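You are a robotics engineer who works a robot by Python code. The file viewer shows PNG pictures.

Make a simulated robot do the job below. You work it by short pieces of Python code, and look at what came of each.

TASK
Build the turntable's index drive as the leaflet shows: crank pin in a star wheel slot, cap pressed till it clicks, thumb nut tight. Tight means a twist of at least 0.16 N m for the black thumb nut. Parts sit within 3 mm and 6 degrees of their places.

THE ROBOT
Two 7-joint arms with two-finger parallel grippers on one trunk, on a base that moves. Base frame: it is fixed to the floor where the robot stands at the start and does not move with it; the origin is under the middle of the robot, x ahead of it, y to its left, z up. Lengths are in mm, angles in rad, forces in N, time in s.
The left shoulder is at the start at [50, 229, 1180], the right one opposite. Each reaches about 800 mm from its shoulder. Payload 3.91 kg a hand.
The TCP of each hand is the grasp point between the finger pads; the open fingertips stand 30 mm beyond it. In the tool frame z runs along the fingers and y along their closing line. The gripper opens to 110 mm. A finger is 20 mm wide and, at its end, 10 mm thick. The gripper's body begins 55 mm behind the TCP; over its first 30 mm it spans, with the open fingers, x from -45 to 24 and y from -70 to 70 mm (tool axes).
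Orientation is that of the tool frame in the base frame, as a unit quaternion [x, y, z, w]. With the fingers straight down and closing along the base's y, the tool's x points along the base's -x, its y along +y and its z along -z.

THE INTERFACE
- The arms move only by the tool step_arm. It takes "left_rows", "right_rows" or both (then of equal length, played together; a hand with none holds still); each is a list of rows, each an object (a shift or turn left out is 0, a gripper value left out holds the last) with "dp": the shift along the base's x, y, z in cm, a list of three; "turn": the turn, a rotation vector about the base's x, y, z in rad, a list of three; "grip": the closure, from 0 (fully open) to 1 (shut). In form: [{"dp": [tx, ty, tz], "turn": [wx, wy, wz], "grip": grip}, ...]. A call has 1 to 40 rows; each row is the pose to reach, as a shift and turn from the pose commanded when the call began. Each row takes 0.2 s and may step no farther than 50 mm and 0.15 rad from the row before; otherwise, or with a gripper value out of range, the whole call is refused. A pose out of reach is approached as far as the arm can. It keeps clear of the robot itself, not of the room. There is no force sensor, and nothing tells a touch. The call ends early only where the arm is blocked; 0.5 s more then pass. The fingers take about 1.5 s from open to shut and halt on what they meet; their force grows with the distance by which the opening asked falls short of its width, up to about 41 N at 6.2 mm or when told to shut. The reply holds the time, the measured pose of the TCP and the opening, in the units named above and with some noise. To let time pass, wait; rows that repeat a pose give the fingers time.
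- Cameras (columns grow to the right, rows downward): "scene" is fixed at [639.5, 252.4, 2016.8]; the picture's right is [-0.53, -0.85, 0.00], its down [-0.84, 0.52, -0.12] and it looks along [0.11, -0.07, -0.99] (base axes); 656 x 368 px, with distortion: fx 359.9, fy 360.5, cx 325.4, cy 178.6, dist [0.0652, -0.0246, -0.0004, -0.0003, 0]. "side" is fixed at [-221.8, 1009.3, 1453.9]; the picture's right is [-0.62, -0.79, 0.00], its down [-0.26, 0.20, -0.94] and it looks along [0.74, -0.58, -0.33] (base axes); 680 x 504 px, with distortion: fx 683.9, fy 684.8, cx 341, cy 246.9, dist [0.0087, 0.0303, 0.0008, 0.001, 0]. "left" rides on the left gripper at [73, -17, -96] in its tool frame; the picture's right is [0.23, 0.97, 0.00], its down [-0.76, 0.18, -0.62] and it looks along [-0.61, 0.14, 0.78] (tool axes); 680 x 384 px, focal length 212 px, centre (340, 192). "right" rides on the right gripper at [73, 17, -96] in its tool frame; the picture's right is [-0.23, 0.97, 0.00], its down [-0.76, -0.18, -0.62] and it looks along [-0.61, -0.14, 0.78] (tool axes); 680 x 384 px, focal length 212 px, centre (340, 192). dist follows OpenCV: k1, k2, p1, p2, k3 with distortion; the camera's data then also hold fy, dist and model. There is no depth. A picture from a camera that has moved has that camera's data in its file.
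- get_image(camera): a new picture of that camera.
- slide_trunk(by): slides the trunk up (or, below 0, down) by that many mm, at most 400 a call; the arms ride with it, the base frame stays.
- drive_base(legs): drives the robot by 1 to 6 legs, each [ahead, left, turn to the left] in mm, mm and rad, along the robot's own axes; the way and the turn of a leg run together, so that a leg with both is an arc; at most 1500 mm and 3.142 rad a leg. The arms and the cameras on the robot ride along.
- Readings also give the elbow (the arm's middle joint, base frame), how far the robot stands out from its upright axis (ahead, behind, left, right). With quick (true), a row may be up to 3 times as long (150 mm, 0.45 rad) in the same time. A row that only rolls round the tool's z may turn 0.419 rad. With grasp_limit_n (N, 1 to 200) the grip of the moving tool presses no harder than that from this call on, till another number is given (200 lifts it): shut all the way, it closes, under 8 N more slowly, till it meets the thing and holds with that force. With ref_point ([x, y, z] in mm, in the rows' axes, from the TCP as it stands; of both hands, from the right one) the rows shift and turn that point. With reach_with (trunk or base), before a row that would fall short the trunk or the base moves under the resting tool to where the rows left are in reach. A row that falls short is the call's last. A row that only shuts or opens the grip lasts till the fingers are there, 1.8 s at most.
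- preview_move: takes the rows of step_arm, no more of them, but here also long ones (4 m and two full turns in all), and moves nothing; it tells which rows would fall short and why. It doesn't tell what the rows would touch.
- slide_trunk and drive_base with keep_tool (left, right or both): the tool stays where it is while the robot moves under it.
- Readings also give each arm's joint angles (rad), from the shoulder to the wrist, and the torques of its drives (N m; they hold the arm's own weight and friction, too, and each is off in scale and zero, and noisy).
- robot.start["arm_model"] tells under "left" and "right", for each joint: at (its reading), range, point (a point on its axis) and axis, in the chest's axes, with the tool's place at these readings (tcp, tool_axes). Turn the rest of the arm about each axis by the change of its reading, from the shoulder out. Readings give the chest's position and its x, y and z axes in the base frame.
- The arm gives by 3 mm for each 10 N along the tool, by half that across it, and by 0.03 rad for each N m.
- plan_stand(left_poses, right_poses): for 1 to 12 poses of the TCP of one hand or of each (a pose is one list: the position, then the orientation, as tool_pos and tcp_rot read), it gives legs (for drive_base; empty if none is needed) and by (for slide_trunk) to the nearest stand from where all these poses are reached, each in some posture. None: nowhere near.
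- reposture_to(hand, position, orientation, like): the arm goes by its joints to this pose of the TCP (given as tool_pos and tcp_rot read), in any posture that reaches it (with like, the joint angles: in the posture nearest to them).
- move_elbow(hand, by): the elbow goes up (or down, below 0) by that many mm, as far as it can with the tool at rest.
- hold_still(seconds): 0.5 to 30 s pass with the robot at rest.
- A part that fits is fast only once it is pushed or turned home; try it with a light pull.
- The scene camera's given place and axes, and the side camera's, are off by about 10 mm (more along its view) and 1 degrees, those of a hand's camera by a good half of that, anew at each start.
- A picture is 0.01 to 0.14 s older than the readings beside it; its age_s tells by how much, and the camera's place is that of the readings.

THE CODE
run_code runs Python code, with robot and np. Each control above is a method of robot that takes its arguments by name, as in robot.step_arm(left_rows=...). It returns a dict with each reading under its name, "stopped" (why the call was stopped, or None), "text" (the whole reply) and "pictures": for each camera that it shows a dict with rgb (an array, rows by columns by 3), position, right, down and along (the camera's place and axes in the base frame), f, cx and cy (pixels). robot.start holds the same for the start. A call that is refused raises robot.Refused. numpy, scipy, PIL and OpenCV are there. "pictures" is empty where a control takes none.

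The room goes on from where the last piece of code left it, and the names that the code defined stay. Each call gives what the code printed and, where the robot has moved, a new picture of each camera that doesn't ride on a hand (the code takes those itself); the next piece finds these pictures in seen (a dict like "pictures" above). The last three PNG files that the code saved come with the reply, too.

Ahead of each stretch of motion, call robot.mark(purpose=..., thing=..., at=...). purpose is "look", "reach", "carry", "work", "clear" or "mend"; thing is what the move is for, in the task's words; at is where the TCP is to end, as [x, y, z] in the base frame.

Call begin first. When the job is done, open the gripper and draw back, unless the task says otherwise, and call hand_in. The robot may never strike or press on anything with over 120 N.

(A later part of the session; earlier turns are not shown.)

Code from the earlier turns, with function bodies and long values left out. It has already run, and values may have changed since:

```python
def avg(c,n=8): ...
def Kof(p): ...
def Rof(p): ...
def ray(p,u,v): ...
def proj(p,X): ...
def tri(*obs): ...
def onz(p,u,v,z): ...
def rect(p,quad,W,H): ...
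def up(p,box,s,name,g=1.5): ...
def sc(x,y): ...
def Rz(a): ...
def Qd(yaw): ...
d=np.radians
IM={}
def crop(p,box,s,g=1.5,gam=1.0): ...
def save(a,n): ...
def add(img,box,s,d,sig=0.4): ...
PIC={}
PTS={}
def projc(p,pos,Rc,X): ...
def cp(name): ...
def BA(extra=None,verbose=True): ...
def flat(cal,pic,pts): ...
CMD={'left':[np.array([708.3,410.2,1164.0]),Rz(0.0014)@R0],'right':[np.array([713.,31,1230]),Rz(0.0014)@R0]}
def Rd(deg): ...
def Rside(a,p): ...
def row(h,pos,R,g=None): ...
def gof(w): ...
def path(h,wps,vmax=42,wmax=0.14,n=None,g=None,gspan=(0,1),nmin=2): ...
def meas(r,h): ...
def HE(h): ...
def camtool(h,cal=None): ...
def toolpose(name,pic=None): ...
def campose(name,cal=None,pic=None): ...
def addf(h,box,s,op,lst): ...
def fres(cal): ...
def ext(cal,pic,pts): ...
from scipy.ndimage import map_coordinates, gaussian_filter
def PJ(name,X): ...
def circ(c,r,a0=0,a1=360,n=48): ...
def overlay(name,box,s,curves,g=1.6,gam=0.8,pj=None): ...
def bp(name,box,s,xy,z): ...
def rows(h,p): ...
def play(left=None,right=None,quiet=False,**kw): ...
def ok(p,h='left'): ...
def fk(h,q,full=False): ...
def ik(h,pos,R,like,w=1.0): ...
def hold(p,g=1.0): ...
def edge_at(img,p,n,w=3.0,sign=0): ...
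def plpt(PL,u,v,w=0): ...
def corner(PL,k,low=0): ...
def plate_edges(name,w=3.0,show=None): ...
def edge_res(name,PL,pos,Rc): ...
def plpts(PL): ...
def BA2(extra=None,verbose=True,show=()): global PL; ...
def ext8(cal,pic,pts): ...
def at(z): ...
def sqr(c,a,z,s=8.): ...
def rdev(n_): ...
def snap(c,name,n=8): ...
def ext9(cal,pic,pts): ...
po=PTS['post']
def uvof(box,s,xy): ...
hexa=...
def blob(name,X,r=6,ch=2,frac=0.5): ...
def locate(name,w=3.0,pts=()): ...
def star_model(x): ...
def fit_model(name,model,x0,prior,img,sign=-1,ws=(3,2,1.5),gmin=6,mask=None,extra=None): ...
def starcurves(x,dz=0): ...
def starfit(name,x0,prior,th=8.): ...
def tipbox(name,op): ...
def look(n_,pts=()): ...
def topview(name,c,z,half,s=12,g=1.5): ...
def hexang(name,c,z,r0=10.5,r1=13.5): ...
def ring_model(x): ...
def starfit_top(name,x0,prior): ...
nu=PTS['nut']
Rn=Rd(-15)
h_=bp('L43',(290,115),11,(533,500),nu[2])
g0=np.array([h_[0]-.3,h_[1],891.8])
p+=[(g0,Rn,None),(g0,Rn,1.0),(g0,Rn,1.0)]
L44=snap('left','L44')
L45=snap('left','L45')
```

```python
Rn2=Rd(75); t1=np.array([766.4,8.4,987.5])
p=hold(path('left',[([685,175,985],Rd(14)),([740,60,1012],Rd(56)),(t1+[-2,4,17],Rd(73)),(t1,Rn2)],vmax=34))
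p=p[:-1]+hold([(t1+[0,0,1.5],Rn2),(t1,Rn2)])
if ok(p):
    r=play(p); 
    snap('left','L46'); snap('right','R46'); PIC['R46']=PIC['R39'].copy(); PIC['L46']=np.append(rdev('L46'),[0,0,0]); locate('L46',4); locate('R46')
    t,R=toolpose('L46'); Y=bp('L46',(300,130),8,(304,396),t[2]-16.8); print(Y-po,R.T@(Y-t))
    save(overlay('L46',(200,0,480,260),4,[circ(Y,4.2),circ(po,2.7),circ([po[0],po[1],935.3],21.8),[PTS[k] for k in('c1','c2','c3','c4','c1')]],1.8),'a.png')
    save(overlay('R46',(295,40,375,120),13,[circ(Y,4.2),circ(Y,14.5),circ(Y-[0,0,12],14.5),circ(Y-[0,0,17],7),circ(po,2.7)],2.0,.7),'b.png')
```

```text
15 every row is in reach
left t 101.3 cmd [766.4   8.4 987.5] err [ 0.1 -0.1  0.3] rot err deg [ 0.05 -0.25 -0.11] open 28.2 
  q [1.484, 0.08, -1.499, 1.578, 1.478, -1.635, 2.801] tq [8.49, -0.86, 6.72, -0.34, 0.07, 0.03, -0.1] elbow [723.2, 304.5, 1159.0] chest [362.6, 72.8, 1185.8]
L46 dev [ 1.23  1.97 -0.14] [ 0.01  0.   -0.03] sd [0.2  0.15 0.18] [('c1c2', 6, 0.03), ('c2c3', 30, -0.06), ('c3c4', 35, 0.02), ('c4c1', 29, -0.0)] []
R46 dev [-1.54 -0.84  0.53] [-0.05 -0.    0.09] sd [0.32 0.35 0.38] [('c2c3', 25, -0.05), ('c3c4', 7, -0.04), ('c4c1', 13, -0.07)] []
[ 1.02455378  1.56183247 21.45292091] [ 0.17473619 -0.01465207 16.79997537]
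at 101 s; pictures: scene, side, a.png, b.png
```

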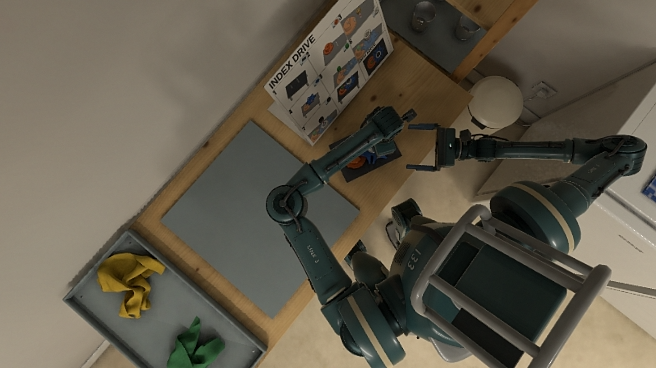

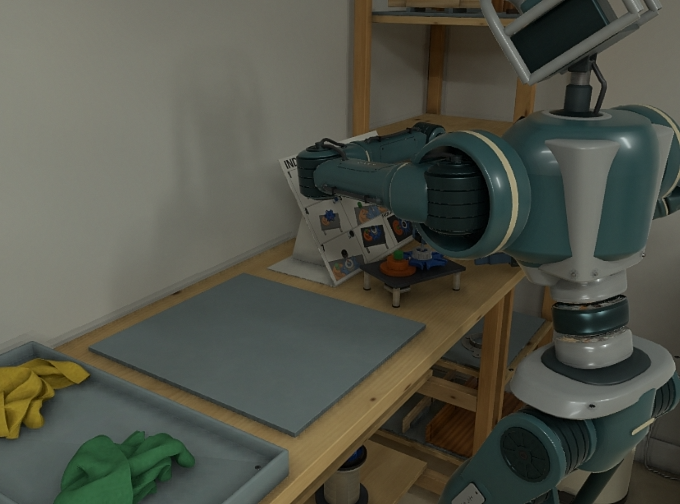

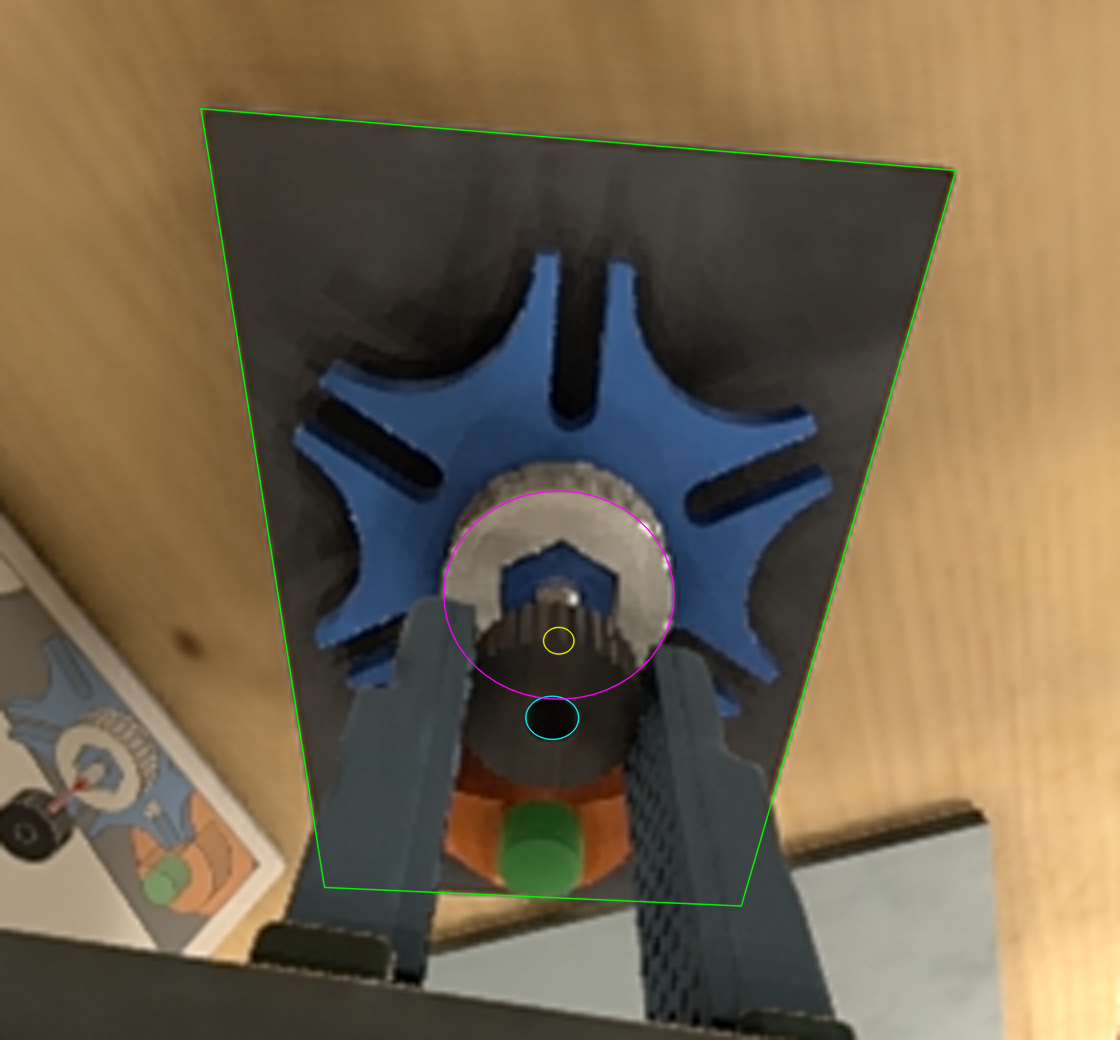

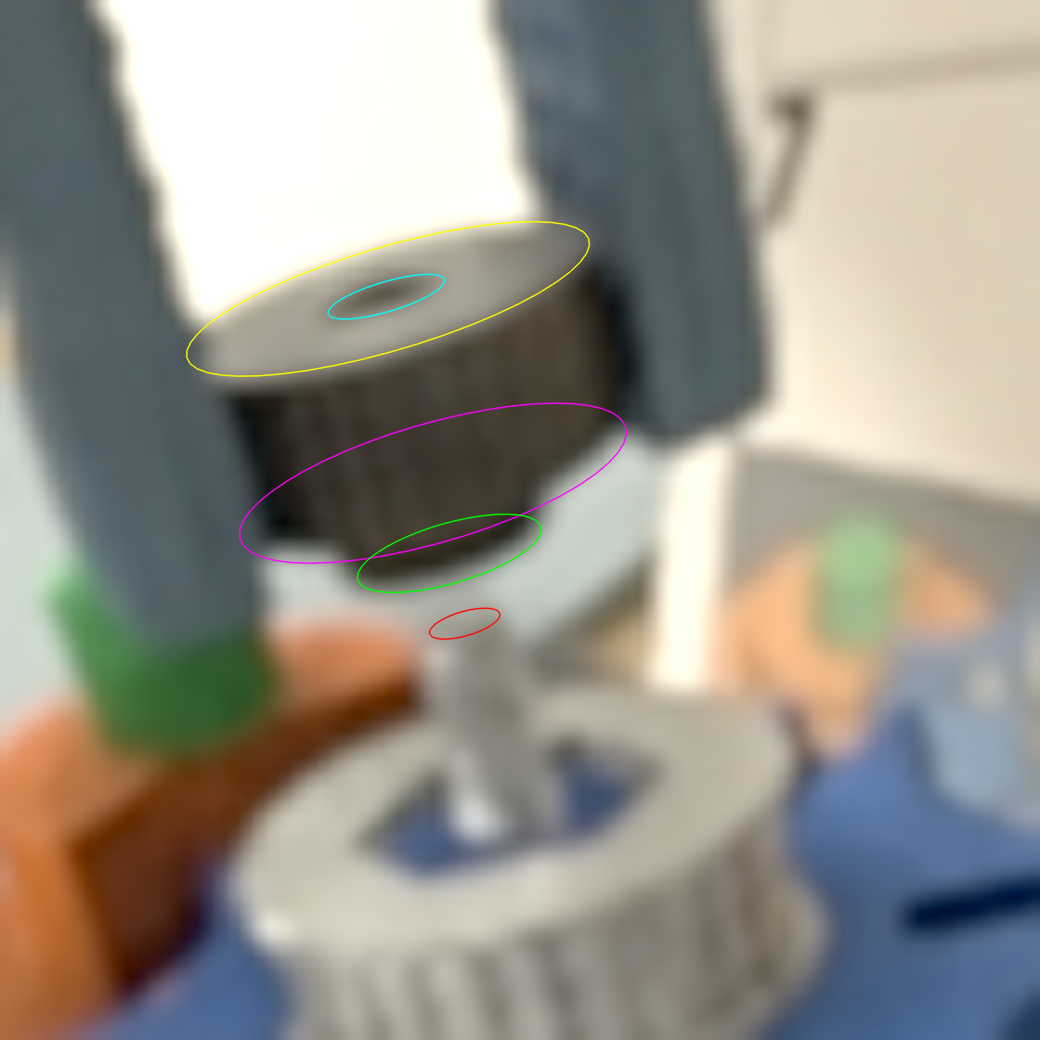

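```python
tx=np.array([765.7,7.0,0])
r=play(hold([(at(z),Rn2) for z in (986.5,985,983,981,979,977)]))
def lookn(n_,show=True):
    snap('left','L'+n_,5); snap('right','R'+n_,5); PIC['R'+n_]=PIC['R46'].copy(); PIC['L'+n_]=np.append(rdev('L'+n_)+[.4,1.2,0],[0,0,0])
    print('read dev',rdev('L'+n_).round(1)); locate('L'+n_,4); t,R=toolpose('L'+n_); print('TCP',t.round(2),'rel post',(t-po).round(2))
    return t,R
t,R=lookn('47'); Y=t+R@np.array([.17,0,16.8])
save(np.hstack([crop(IM['L47'],(295,125,385,215),7,2.2,.7),overlay('R47',(290,45,380,135),7,[circ(Y,14.5)],2.0,.7)]),'a.png')
```

```text
left t 103.1 cmd [765.7   7.  977. ] err [ 0.5  1.1 -0.1] rot err deg [ 0.11  0.23 -0.11] open 28.2 
  q [1.478, 0.075, -1.525, 1.567, 1.48, -1.611, 2.8] tq [7.83, -1.96, 7.07, 0.06, 0.4, 0.13, -0.06] elbow [722.8, 303.7, 1157.0] chest [362.9, 72.9, 1185.9]
read dev [ 0.1  0.4 -0.4]
L47 dev [ 0.33  1.58 -0.45] [-0.    0.   -0.07] sd [0.19 0.13 0.17] [('c1c2', 4, 0.02), ('c2c3', 28, -0.04), ('c3c4', 35, 0.06), ('c4c1', 29, -0.01)] []
TCP [766.03   8.58 976.55] rel post [-0.55 -0.06 27.44]
at 103 s; pictures: scene, side, a.png
```

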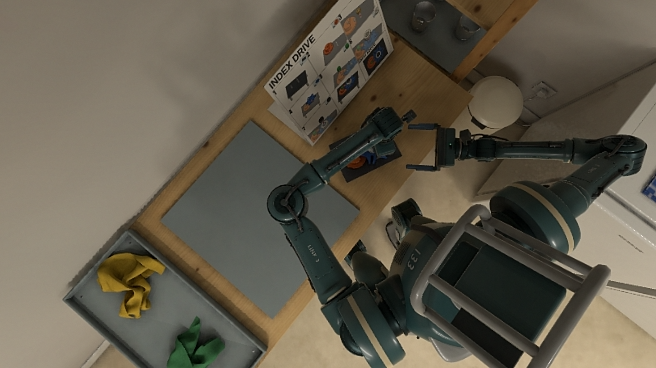

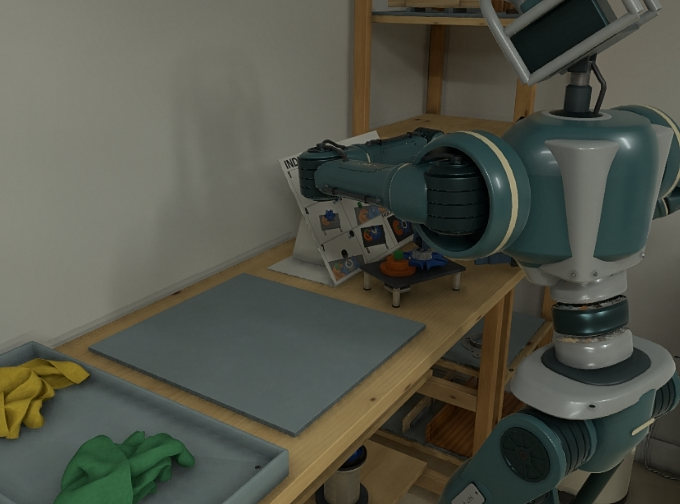

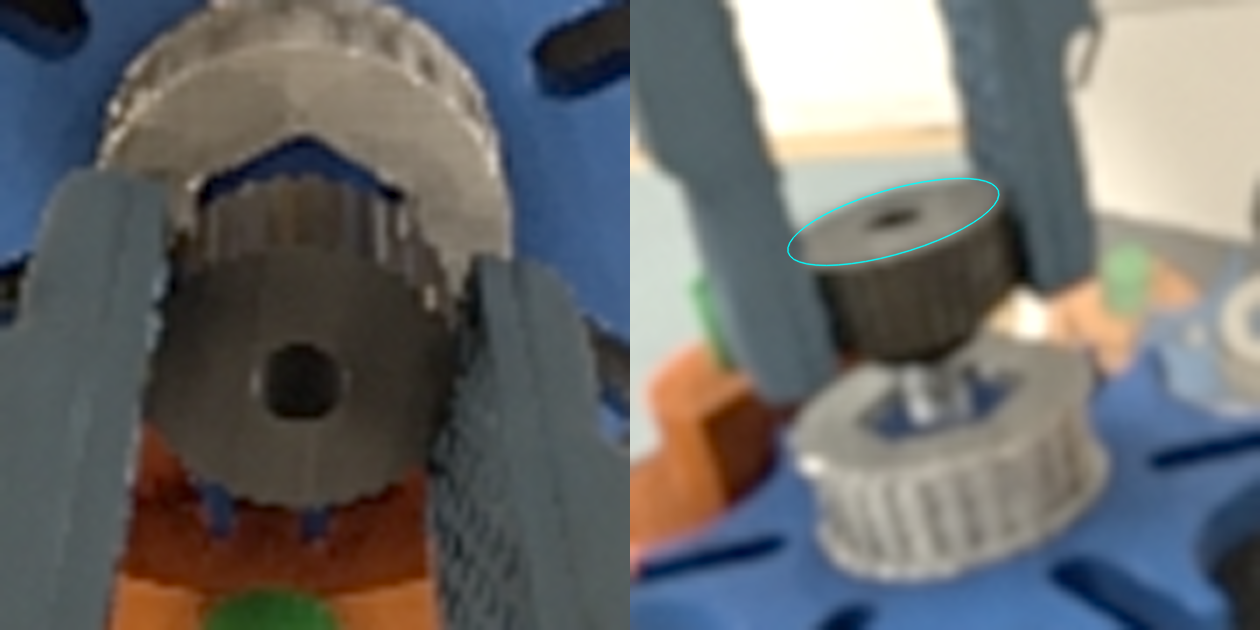

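```python
tx=np.array([766.1,7.1,0])
r=play(hold([(at(z),Rn2) for z in (975,973,971,969.5)])); t,R=lookn('48'); Y=t+R@np.array([.17,0,16.8])
save(np.hstack([crop(IM['L48'],(295,125,385,215),7,2.2,.7),overlay('R48',(290,45,380,135),7,[circ(Y,14.5)],2.0,.7)]),'a.png')
```

```text
left t 104.0 cmd [766.1   7.1 969.5] err [-0.1 -0.7  5.7] rot err deg [ 0.18  0.14 -0.11] open 28.2 
  q [1.475, 0.073, -1.527, 1.564, 1.475, -1.609, 2.796] tq [5.33, -0.96, 3.61, -0.18, 0.06, 0.34, -0.08] elbow [721.0, 302.6, 1158.0] chest [363.2, 72.6, 1185.0]
read dev [ 0.2 -0.   5.1]
L48 dev [0.23 1.8  5.43] [ 0.02  0.   -0.08] sd [0.19 0.15 0.2 ] [('c2c3', 27, -0.05), ('c3c4', 34, 0.01), ('c4c1', 31, -0.04)] []
TCP [766.33   8.9  974.93] rel post [-0.25  0.26 25.82]
at 104 s; pictures: scene, side, a.png
```

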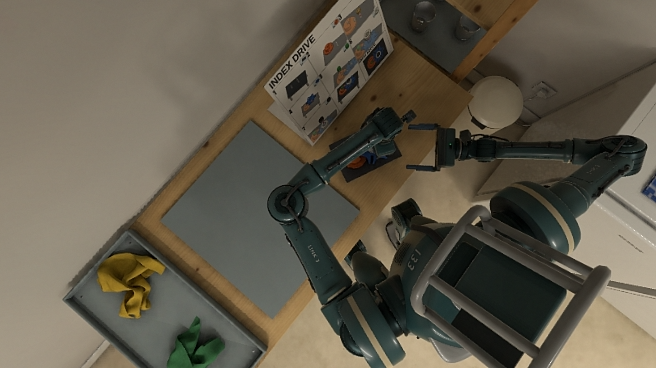

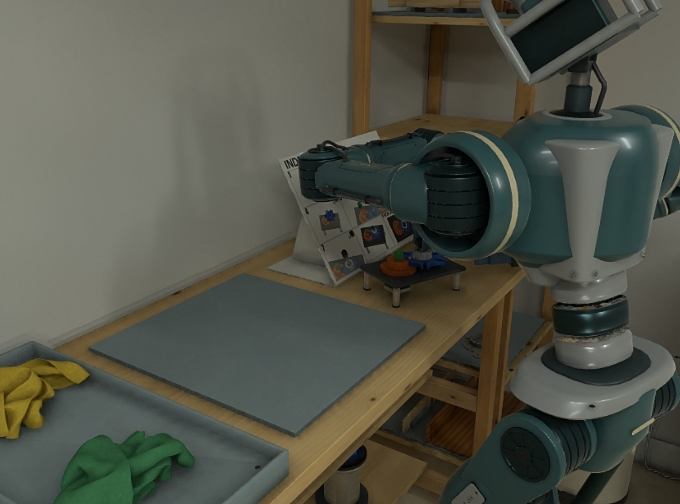

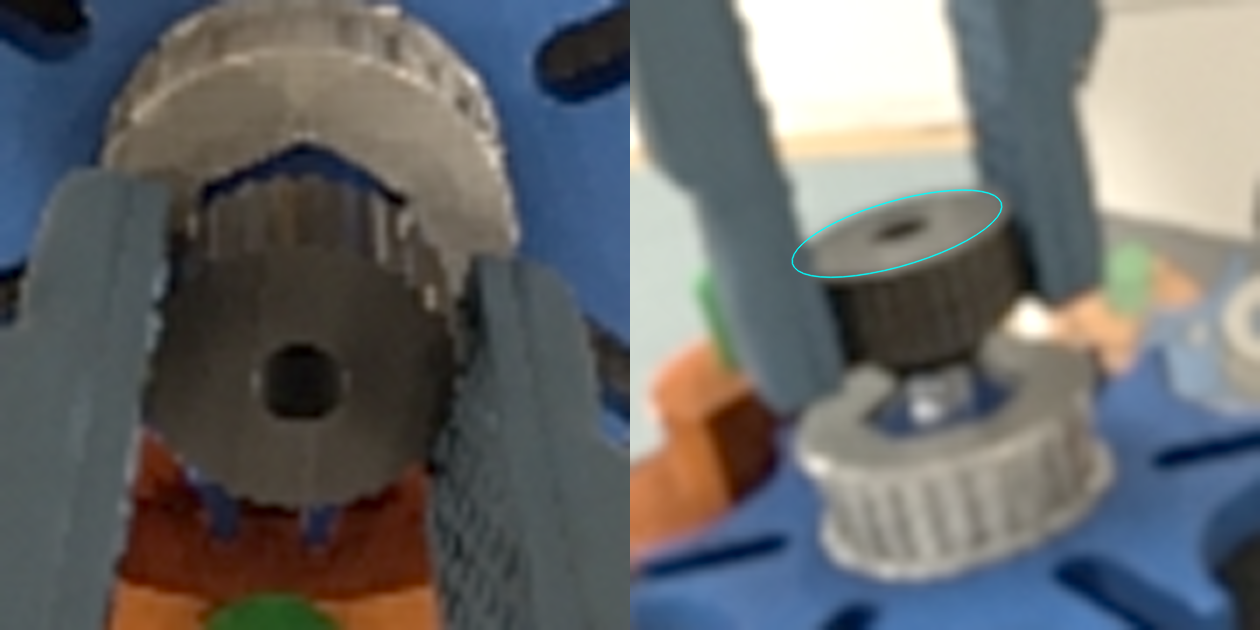

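```python
robot.mark(purpose='work',thing='black thumb nut',at=at(968).tolist())
YAW=75.
def roll(y1,z,step=17.,g=1.0):
    global YAW
    n=max(1,int(np.ceil(abs(y1-YAW)/step))); out=[]
    if abs(z-CMD['left'][0][2])>1e-6: out.append((at(z),Rd(YAW+np.sign(y1-YAW)*min(6,abs(y1-YAW)/2)),g)); YAW+=np.sign(y1-YAW)*min(6,abs(y1-YAW)/2)
    out+=[(at(z),Rd(a),g) for a in np.linspace(YAW,y1,n+1)[1:]]; YAW=y1
    return out
r=play(roll(-45,972.0)); t,R=lookn('49'); Y=t+R@np.array([.17,0,16.8])
save(np.hstack([crop(IM['L49'],(295,125,385,215),7,2.2,.7),overlay('R49',(290,45,380,135),7,[circ(Y,14.5)],2.0,.7)]),'a.png')
```

```text
left t 106.2 cmd [766.1   7.1 972. ] err [-0.2 -0.6  2.8] rot err deg [ 0.02 -0.26  0.08] open 28.2 
  q [1.508, 0.077, -1.56, 1.573, 1.504, -1.576, 0.714] tq [6.42, -2.08, 4.89, -0.16, 0.31, 0.42, -0.09] elbow [723.6, 305.8, 1164.1] chest [363.1, 73.2, 1183.9]
read dev [-0.4 -0.2  2.3]
L49 dev [0.42 1.73 2.25] [ 0.01 -0.26  0.14] sd [0.24 0.21 0.12] [('c1c2', 29, 0.07), ('c2c3', 25, -0.08), ('c3c4', 21, 0.09), ('c4c1', 21, -0.16)] []
TCP [766.52   8.83 974.25] rel post [-0.05  0.19 25.14]
at 106 s; pictures: scene, side, a.png
```

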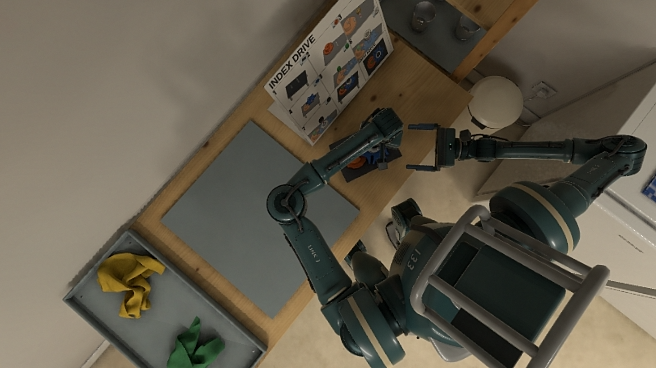

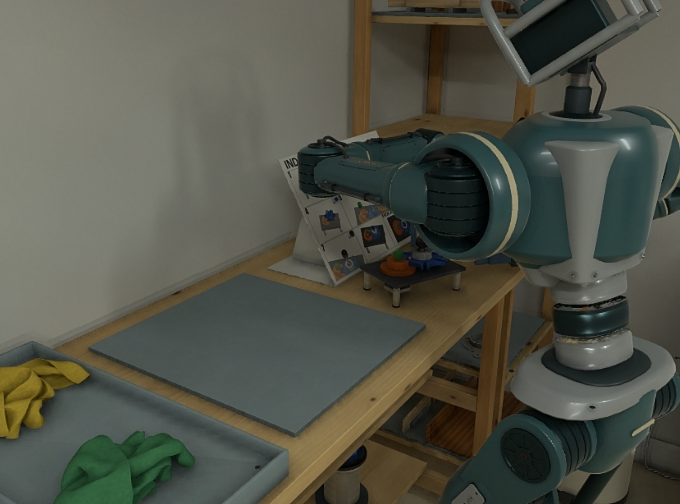

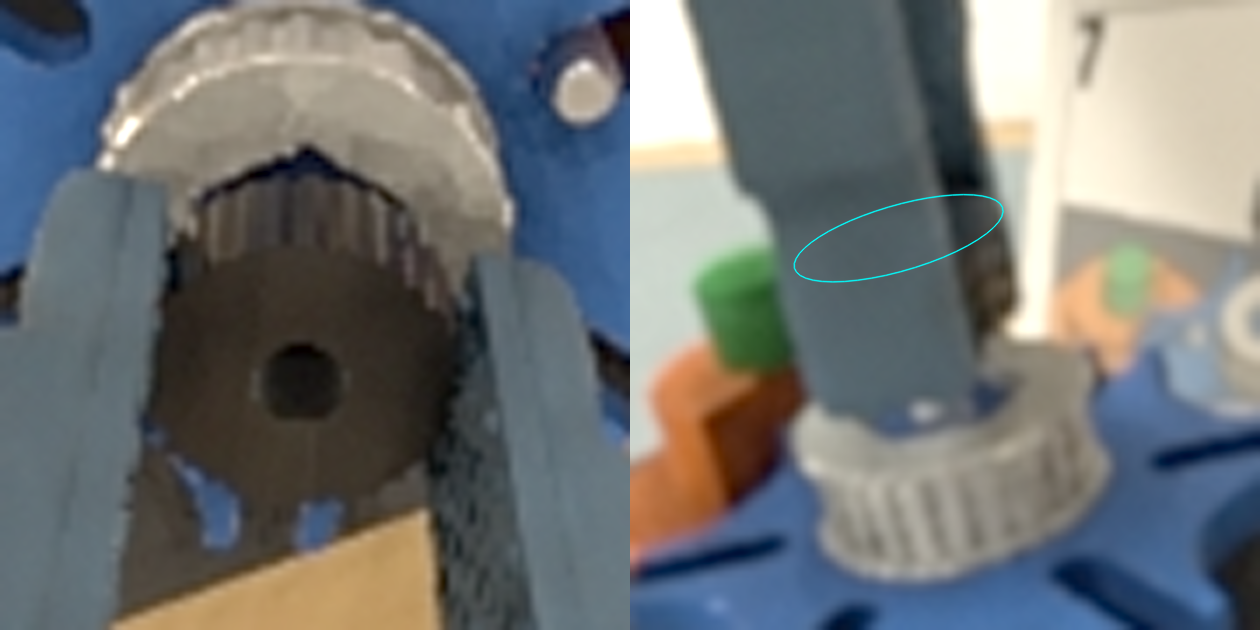

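```python
p=roll(-245,970.8,step=20)
if ok(p):
    r=play(p); t,R=lookn('50'); Y=t+R@np.array([.17,0,16.8])
    save(np.hstack([crop(IM['L50'],(295,125,385,215),7,2.2,.7),overlay('R50',(290,45,380,135),7,[circ(Y,14.5)],2.0,.7)]),'a.png')
```

```text
11 every row is in reach
left t 108.9 cmd [766.1   7.1 970.8] err [-0.7 -0.4  3.2] rot err deg [0.16 0.04 0.16] open 28.2 
  q [1.531, 0.075, -1.597, 1.566, 1.529, -1.545, -2.78] tq [5.82, -2.19, 4.51, -0.19, 0.33, 0.43, -0.09] elbow [724.7, 302.3, 1172.6] chest [362.7, 72.9, 1186.1]
read dev [-0.5 -0.5  2.7]
L50 dev [0.45 1.94 2.82] [-0.01  0.05  0.1 ] sd [0.17 0.14 0.16] [('c1c2', 15, 0.05), ('c2c3', 22, -0.07), ('c3c4', 31, 0.03), ('c4c1', 32, -0.01)] []
TCP [766.55   9.04 973.62] rel post [-0.03  0.4  24.51]
at 109 s; pictures: scene, side, a.png
```

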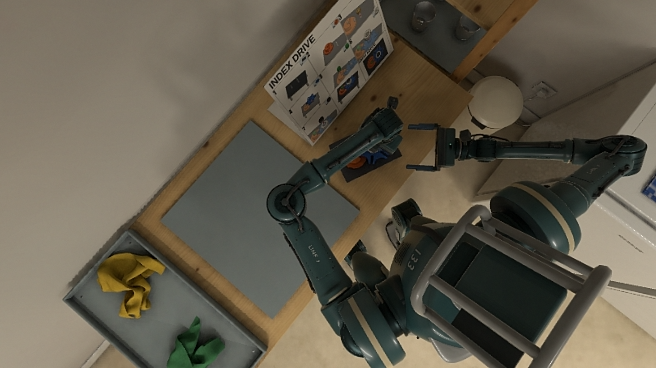

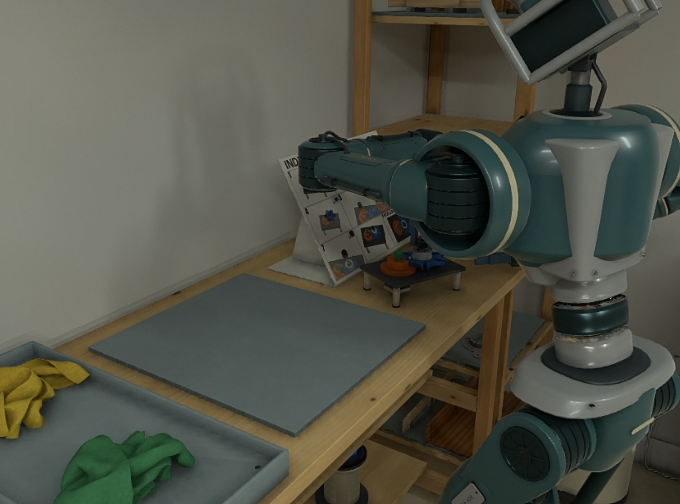

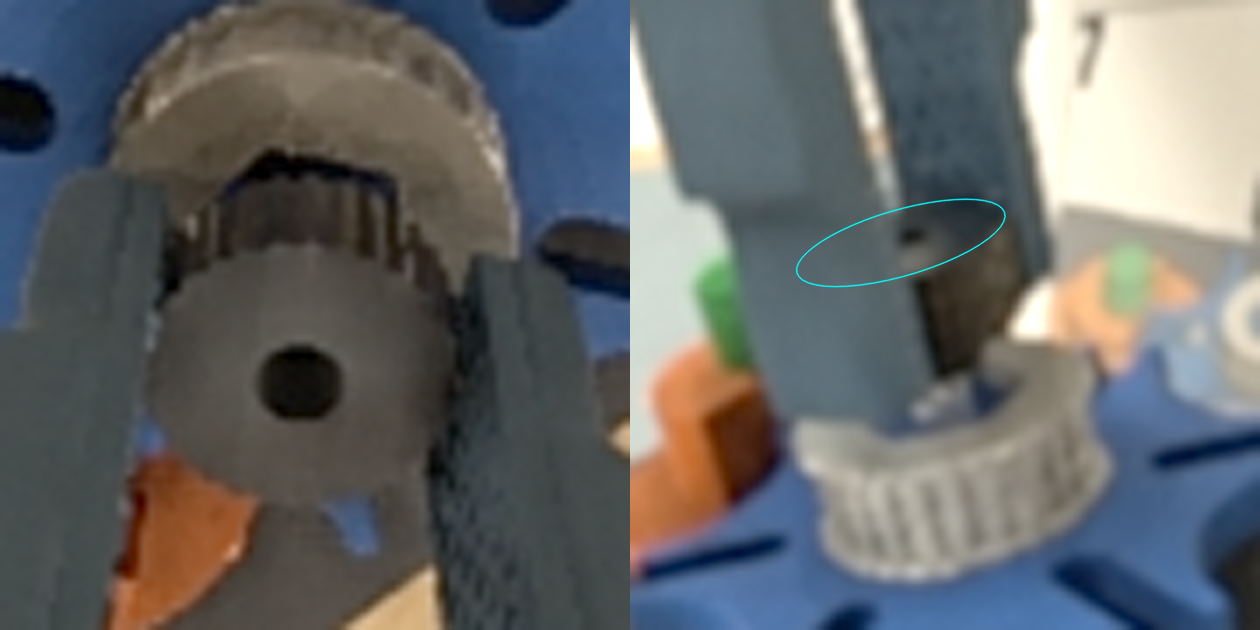

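```python
tx=np.array([766.1,7.0,0])
def regrip(z,lim=12,y1=77):
    global YAW
    p=[(at(z),Rd(YAW),1.0),(at(z),Rd(YAW),gof(38))]
    n=int(np.ceil(abs(y1-YAW)/23)); p+=[(at(z),Rd(a),gof(38)) for a in np.linspace(YAW,y1,n+1)[1:]]; YAW=y1
    p+=[(at(z),Rd(y1),gof(38)),(at(z),Rd(y1),1.0)]
    return play(p,grasp_limit_n=lim)
def nutz(n_):
    # height of the nut's top from the left picture: where the bore's ray meets the post axis
    f=IM['L'+n_]['flt'].mean(2); u0,v0=np.round(PJ('L'+n_,[po[0],po[1],toolpose('L'+n_)[0][2]-16.8])[0]).astype(int)
    w=f[v0-10:v0+11,u0-10:u0+11]; bg=np.median(np.concatenate([w[0],w[-1],w[:,0],w[:,-1]])); m=np.clip(bg*.75-w,0,bg*.2)
    vv,uu=np.mgrid[v0-10:v0+11,u0-10:u0+11]; uv=np.array([(m*uu).sum(),(m*vv).sum()])/m.sum()
    zs=np.arange(940,975,.02); e=np.linalg.norm(PJ('L'+n_,np.stack([np.full_like(zs,po[0]),np.full_like(zs,po[1]),zs],1))-uv,axis=1)
    return uv.round(2),zs[e.argmin()].round(2)
print([nutz(k) for k in('48','49','50')])
r=regrip(973.3); t,R=lookn('51'); print(nutz('51'))
r=play(roll(-85,972.2,step=21)); t,R=lookn('52'); print(nutz('52'))
save(np.vstack([np.hstack([crop(IM['L'+k],(295,125,385,215),6,2.2,.7),crop(IM['R'+k],(290,45,380,135),6,2.0,.7)]) for k in('51','52')]),'a.png')
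```

```text
[(array([337.79, 179.12]), np.float64(958.3)), (array([337.67, 179.05]), np.float64(957.06)), (array([337.47, 179.31]), np.float64(957.34))]
left t 113.6 cmd [766.1   7.  973.3] err [-0.9 -0.9  0.1] rot err deg [ 0.    0.   -0.07] open 29.1 
  q [1.491, 0.073, -1.538, 1.567, 1.491, -1.599, 2.838] tq [8.39, -1.21, 6.33, -0.74, 0.04, -0.02, -0.07] elbow [727.0, 302.3, 1155.4] chest [363.5, 72.6, 1181.4]
read dev [-0.1 -0.4 -0.7]
L51 dev [ 0.01  0.65 -0.62] [ 0.01  0.01 -0.01] sd [0.18 0.14 0.2 ] [('c2c3', 25, -0.02), ('c3c4', 34, 0.05), ('c4c1', 28, 0.01)] []
TCP [766.11   7.65 972.68] rel post [-0.46 -0.98 23.57]
(array([336.91, 181.68]), np.float64(957.12))
left t 115.8 cmd [766.1   7.  972.2] err [1.5 1.5 1.1] rot err deg [ 0.49  0.02 -0.06] open 29.0 
  q [1.518, 0.075, -1.587, 1.567, 1.518, -1.559, 0.009] tq [8.45, -1.54, 6.22, -0.91, -0.14, 0.34, -0.1] elbow [722.3, 307.5, 1170.1] chest [363.3, 73.9, 1186.0]
read dev [0.8 1.3 1. ]
L52 dev [0.65 4.   0.22] [ 0.05 -0.01 -0.  ] sd [0.18 0.42 0.23] [('c2c3', 25, -0.0), ('c3c4', 13, 0.0), ('c4c1', 16, -0.02)] []
TCP [766.75  11.   972.42] rel post [ 0.18  2.36 23.32]
(array([336.82, 181.65]), np.float64(955.14))
at 116 s; pictures: scene, side, a.png
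```

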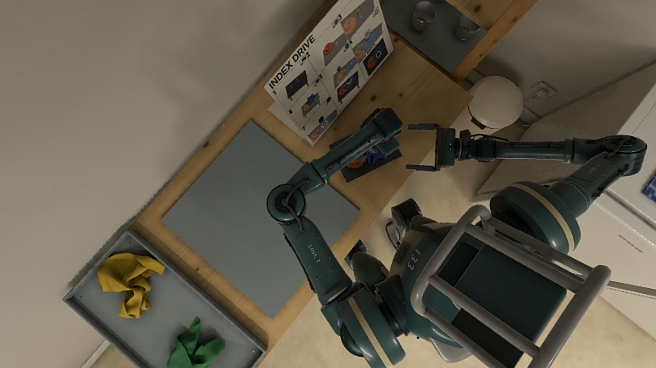

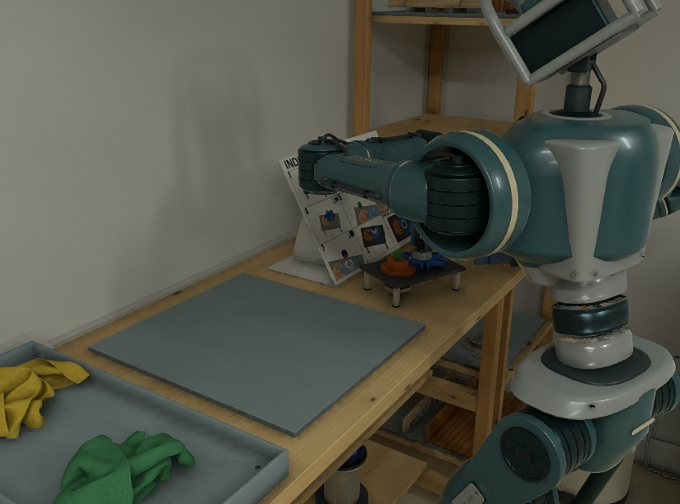

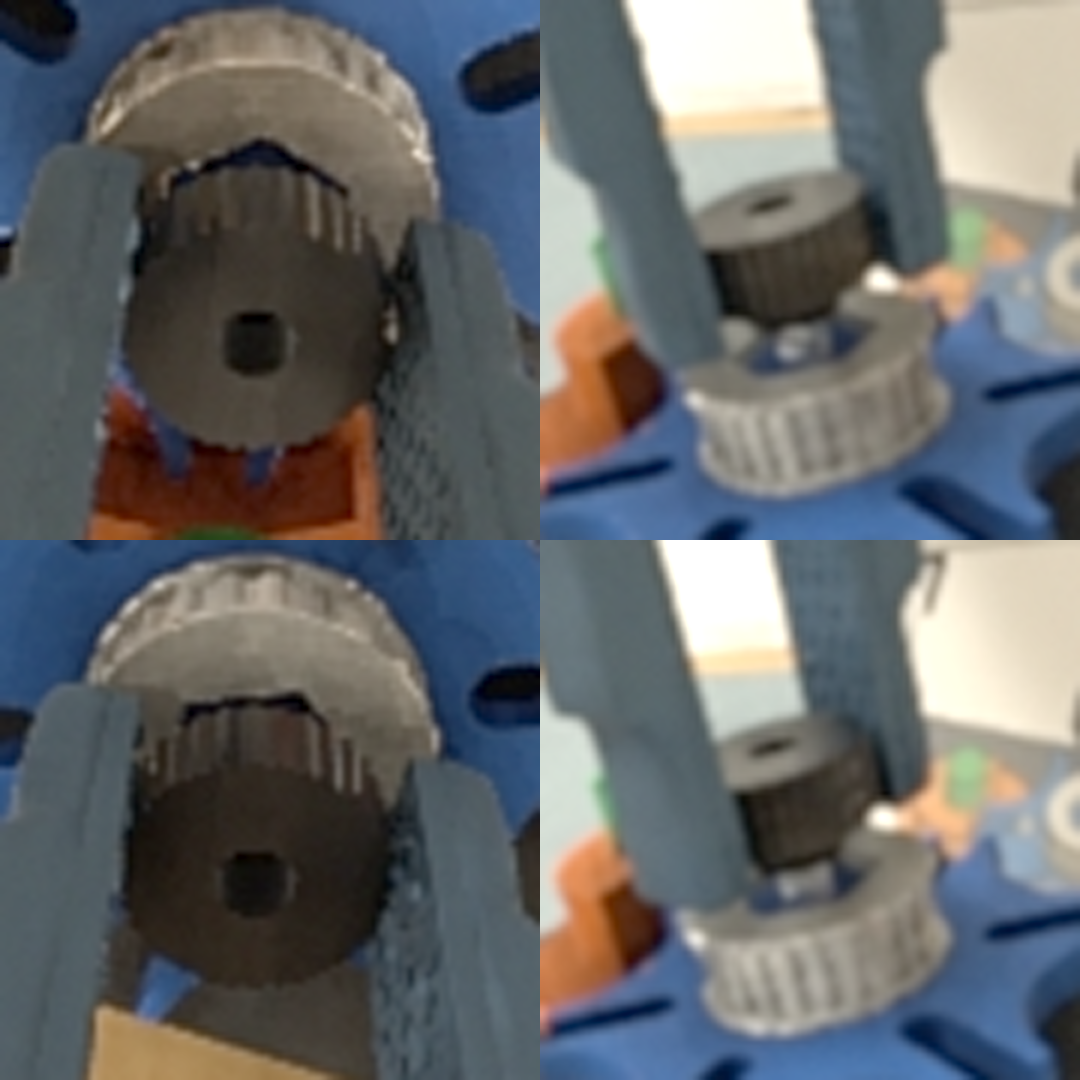

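```python
r=play(roll(-247,971.6,step=21)); t,R=lookn('53'); print(nutz('53'))
def nutzR(n_):
    nm='R'+n_; locate(nm,3); f=IM[nm]['flt'].mean(2); zs=np.arange(946,962,.05)
    uv=PJ(nm,np.stack([np.full_like(zs,po[0]),np.full_like(zs,po[1]),zs],1))
    g=gaussian_filter(f,1.0)-gaussian_filter(f,3.0); v=map_coordinates(g,[uv[:,1],uv[:,0]],order=3); return zs[v.argmin()].round(2),v.min().round(1)
print([nutzR(k) for k in('47','48','51','52')])
save(np.hstack([crop(IM['L53'],(295,125,385,215),7,2.2,.7),crop(IM['R53'],(290,45,380,135),7,2.0,.7)]),'a.png')
```

```text
left t 118.3 cmd [766.1   7.  971.6] err [ 1.1 -0.9 -1.2] rot err deg [-0.16 -0.03 -0.16] open 29.0 
  q [1.534, 0.073, -1.604, 1.566, 1.534, -1.534, -2.817] tq [7.98, -1.47, 6.81, -0.11, 0.36, 0.4, -0.02] elbow [725.1, 300.3, 1169.8] chest [363.4, 72.8, 1184.9]
read dev [ 0.5 -0.5 -0.6]
L53 dev [ 0.93  1.05 -0.47] [-0.06  0.07 -0.03] sd [0.18 0.16 0.17] [('c1c2', 15, 0.11), ('c2c3', 21, -0.1), ('c3c4', 30, 0.05), ('c4c1', 32, -0.03)] []
TCP [767.03   8.05 971.13] rel post [ 0.46 -0.59 22.02]
(array([336.89, 181.91]), np.float64(956.14))
R47 dev [-1.2  -0.68  0.68] [-0.09 -0.01  0.17] sd [0.35 0.38 0.41] [('c2c3', 26, -0.01), ('c3c4', 5, -0.01), ('c4c1', 16, -0.1)] []
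R48 dev [-1.65 -0.39  0.7 ] [-0.12  0.    0.14] sd [0.34 0.36 0.41] [('c2c3', 24, -0.02), ('c3c4', 9, 0.0), ('c4c1', 14, -0.06)] []
R51 dev [-1.45 -0.81  0.62] [-0.08 -0.01  0.08] sd [0.33 0.36 0.4 ] [('c2c3', 26, 0.04), ('c3c4', 9, -0.02), ('c4c1', 14, -0.1)] []
R52 dev [-1.31 -0.32  0.31] [-0.17 -0.    0.08] sd [0.31 0.37 0.44] [('c2c3', 26, -0.03), ('c3c4', 6, -0.03), ('c4c1', 15, -0.05)] []
[(np.float64(960.2), np.float32(-20.8)), (np.float64(958.7), np.float32(-21.3)), (np.float64(957.65), np.float32(-20.0)), (np.float64(956.85), np.float32(-19.6))]
at 118 s; pictures: scene, side, a.png
```

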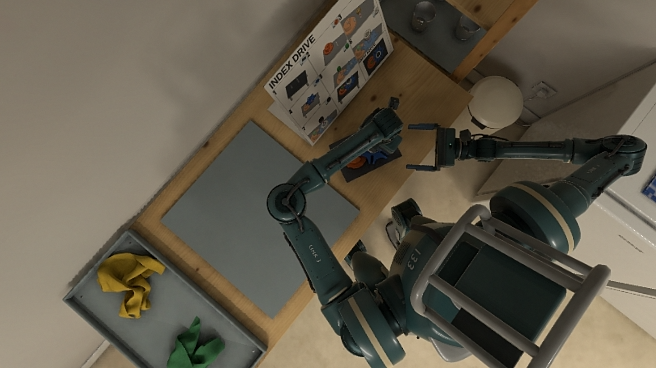

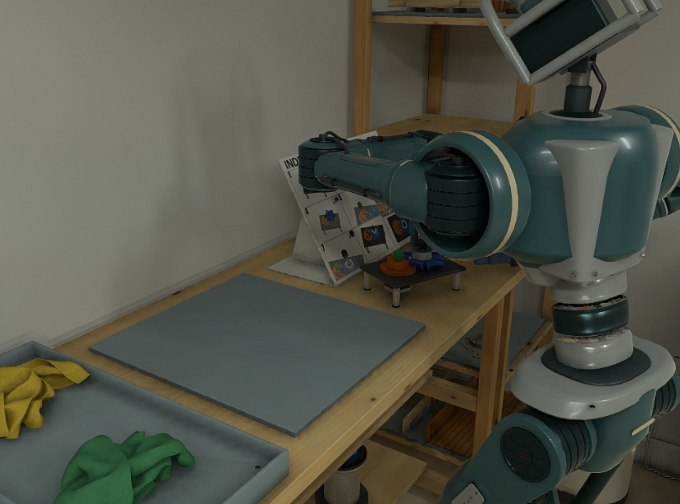

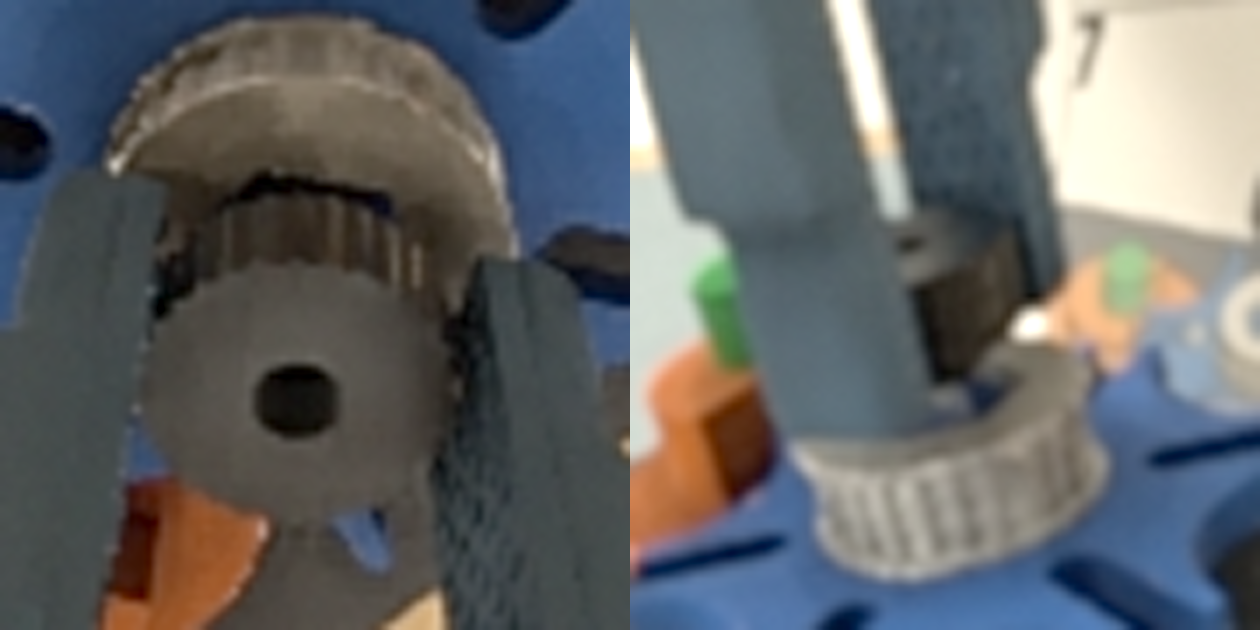

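```python
tx=np.array([766.4,7.9,0]); ntop=956.0; K=54
def stroke(y1=-247):
    global ntop,K
    r=regrip(ntop+17.0); t,R=lookn(str(K)); a=nutz(str(K)); b=nutzR(str(K)); print('after regrip',a,b); K+=1
    r=play(roll(y1,ntop+17.0-0.7,step=22)); t,R=lookn(str(K)); a=nutz(str(K)); print('after turn',a); K+=1
    good=abs(r['left_joint torques'][6]+0.06)<0.12 and abs(np.degrees(PIC['L'+str(K-1)][5]))<0.5 and a[1]<ntop-0.5 and not r['stopped']
    ntop=ntop-1.13; return good
for i in range(2):
    if not stroke(): print('unusual, stop'); break
save(np.vstack([np.hstack([crop(IM['L'+k],(295,125,385,215),6,2.2,.7),crop(IM['R'+k],(290,45,380,135),6,2.0,.7)]) for k in(str(K-2),str(K-1))]),'a.png')
```

```text
left t 123.4 cmd [766.4   7.9 973. ] err [ 0.   1.1 -0.1] rot err deg [ 0.16 -0.02 -0.07] open 29.3 
  q [1.506, 0.079, -1.553, 1.569, 1.506, -1.587, 2.833] tq [8.3, -1.29, 6.11, -0.6, 0.1, -0.11, -0.07] elbow [719.9, 303.7, 1161.9] chest [363.0, 72.9, 1179.8]
read dev [-0.2  0.2 -0.7]
L54 dev [ 0.14  1.77 -0.06] [ 0.01  0.02 -0.18] sd [0.18 0.13 0.17] [('c1c2', 4, 0.04), ('c2c3', 26, -0.07), ('c3c4', 34, 0.06), ('c4c1', 28, -0.02)] []
TCP [766.54   9.67 972.94] rel post [-0.03  1.04 23.83]
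R54 dev [-1.22 -0.77  0.57] [-0.14 -0.    0.18] sd [0.36 0.39 0.43] [('c2c3', 26, 0.02), ('c3c4', 8, -0.02), ('c4c1', 15, -0.09)] []
after regrip (array([337.89, 178.02]), np.float64(956.22)) (np.float64(956.35), np.float32(-20.9))
left t 127.1 cmd [766.4   7.9 972.3] err [-0.4 -0.4  0.7] rot err deg [-0.1   0.06 -0.32] open 29.3 
  q [1.548, 0.082, -1.602, 1.574, 1.55, -1.534, -2.822] tq [8.74, 0.61, 6.63, -1.12, -0.35, -0.31, -0.08] elbow [723.5, 308.7, 1171.8] chest [362.3, 72.8, 1180.2]
read dev [-0.8 -0.4 -0. ]
L55 dev [-0.03  1.77 -0.85] [-0.14  0.17 -0.25] sd [0.26 0.22 0.2 ] [('c1c2', 15, 0.12), ('c2c3', 22, -0.14), ('c3c4', 29, 0.09), ('c4c1', 30, -0.05)] []
TCP [766.37   9.67 971.45] rel post [-0.2   1.03 22.34]
after turn (array([337.91, 178.47]), np.float64(955.1))
left t 132.2 cmd [766.4   7.9 971.9] err [ 0.1 -0.3  0.6] rot err deg [ 0.2   0.3  -0.24] open 29.3 
  q [1.489, 0.077, -1.55, 1.566, 1.491, -1.588, 2.829] tq [8.96, -1.11, 6.82, -1.05, -0.33, 0.13, -0.09] elbow [723.6, 305.4, 1158.3] chest [363.8, 72.1, 1184.1]
read dev [ 0.   0.5 -0.2]
L56 dev [ 0.12  1.91 -0.61] [ 0.03  0.   -0.24] sd [0.18 0.14 0.19] [('c2c3', 27, -0.04), ('c3c4', 33, 0.03), ('c4c1', 31, 0.02)] []
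TCP [766.52   9.81 971.26] rel post [-0.06  1.17 22.16]
R56 dev [-1.62 -0.79  0.86] [-0.05 -0.01  0.09] sd [0.33 0.35 0.38] [('c2c3', 25, 0.03), ('c3c4', 7, -0.03), ('c4c1', 11, -0.07)] []
after regrip (array([337.82, 178.31]), np.float64(955.06)) (np.float64(955.4), np.float32(-19.8))
left t 135.8 cmd [766.4   7.9 971.2] err [-0.5  1.3  1. ] rot err deg [ 0.22  0.13 -0.16] open 29.3 
  q [1.525, 0.075, -1.604, 1.567, 1.527, -1.539, -2.82] tq [8.9, -0.97, 6.72, -1.14, -0.36, 0.26, -0.14] elbow [723.2, 306.9, 1172.3] chest [362.3, 72.9, 1187.7]
read dev [-0.9  0.5 -0.7]
L57 dev [-0.21  2.04 -1.08] [-0.    0.07 -0.1 ] sd [0.17 0.14 0.17] [('c1c2', 14, 0.06), ('c2c3', 17, -0.12), ('c3c4', 28, 0.05), ('c4c1', 25, -0.03)] []
TCP [766.19   9.94 970.09] rel post [-0.39  1.3  20.98]
after turn (array([337.59, 180.51]), np.float64(956.42))
unusual, stop
at 136 s; pictures: scene, side, a.png
```

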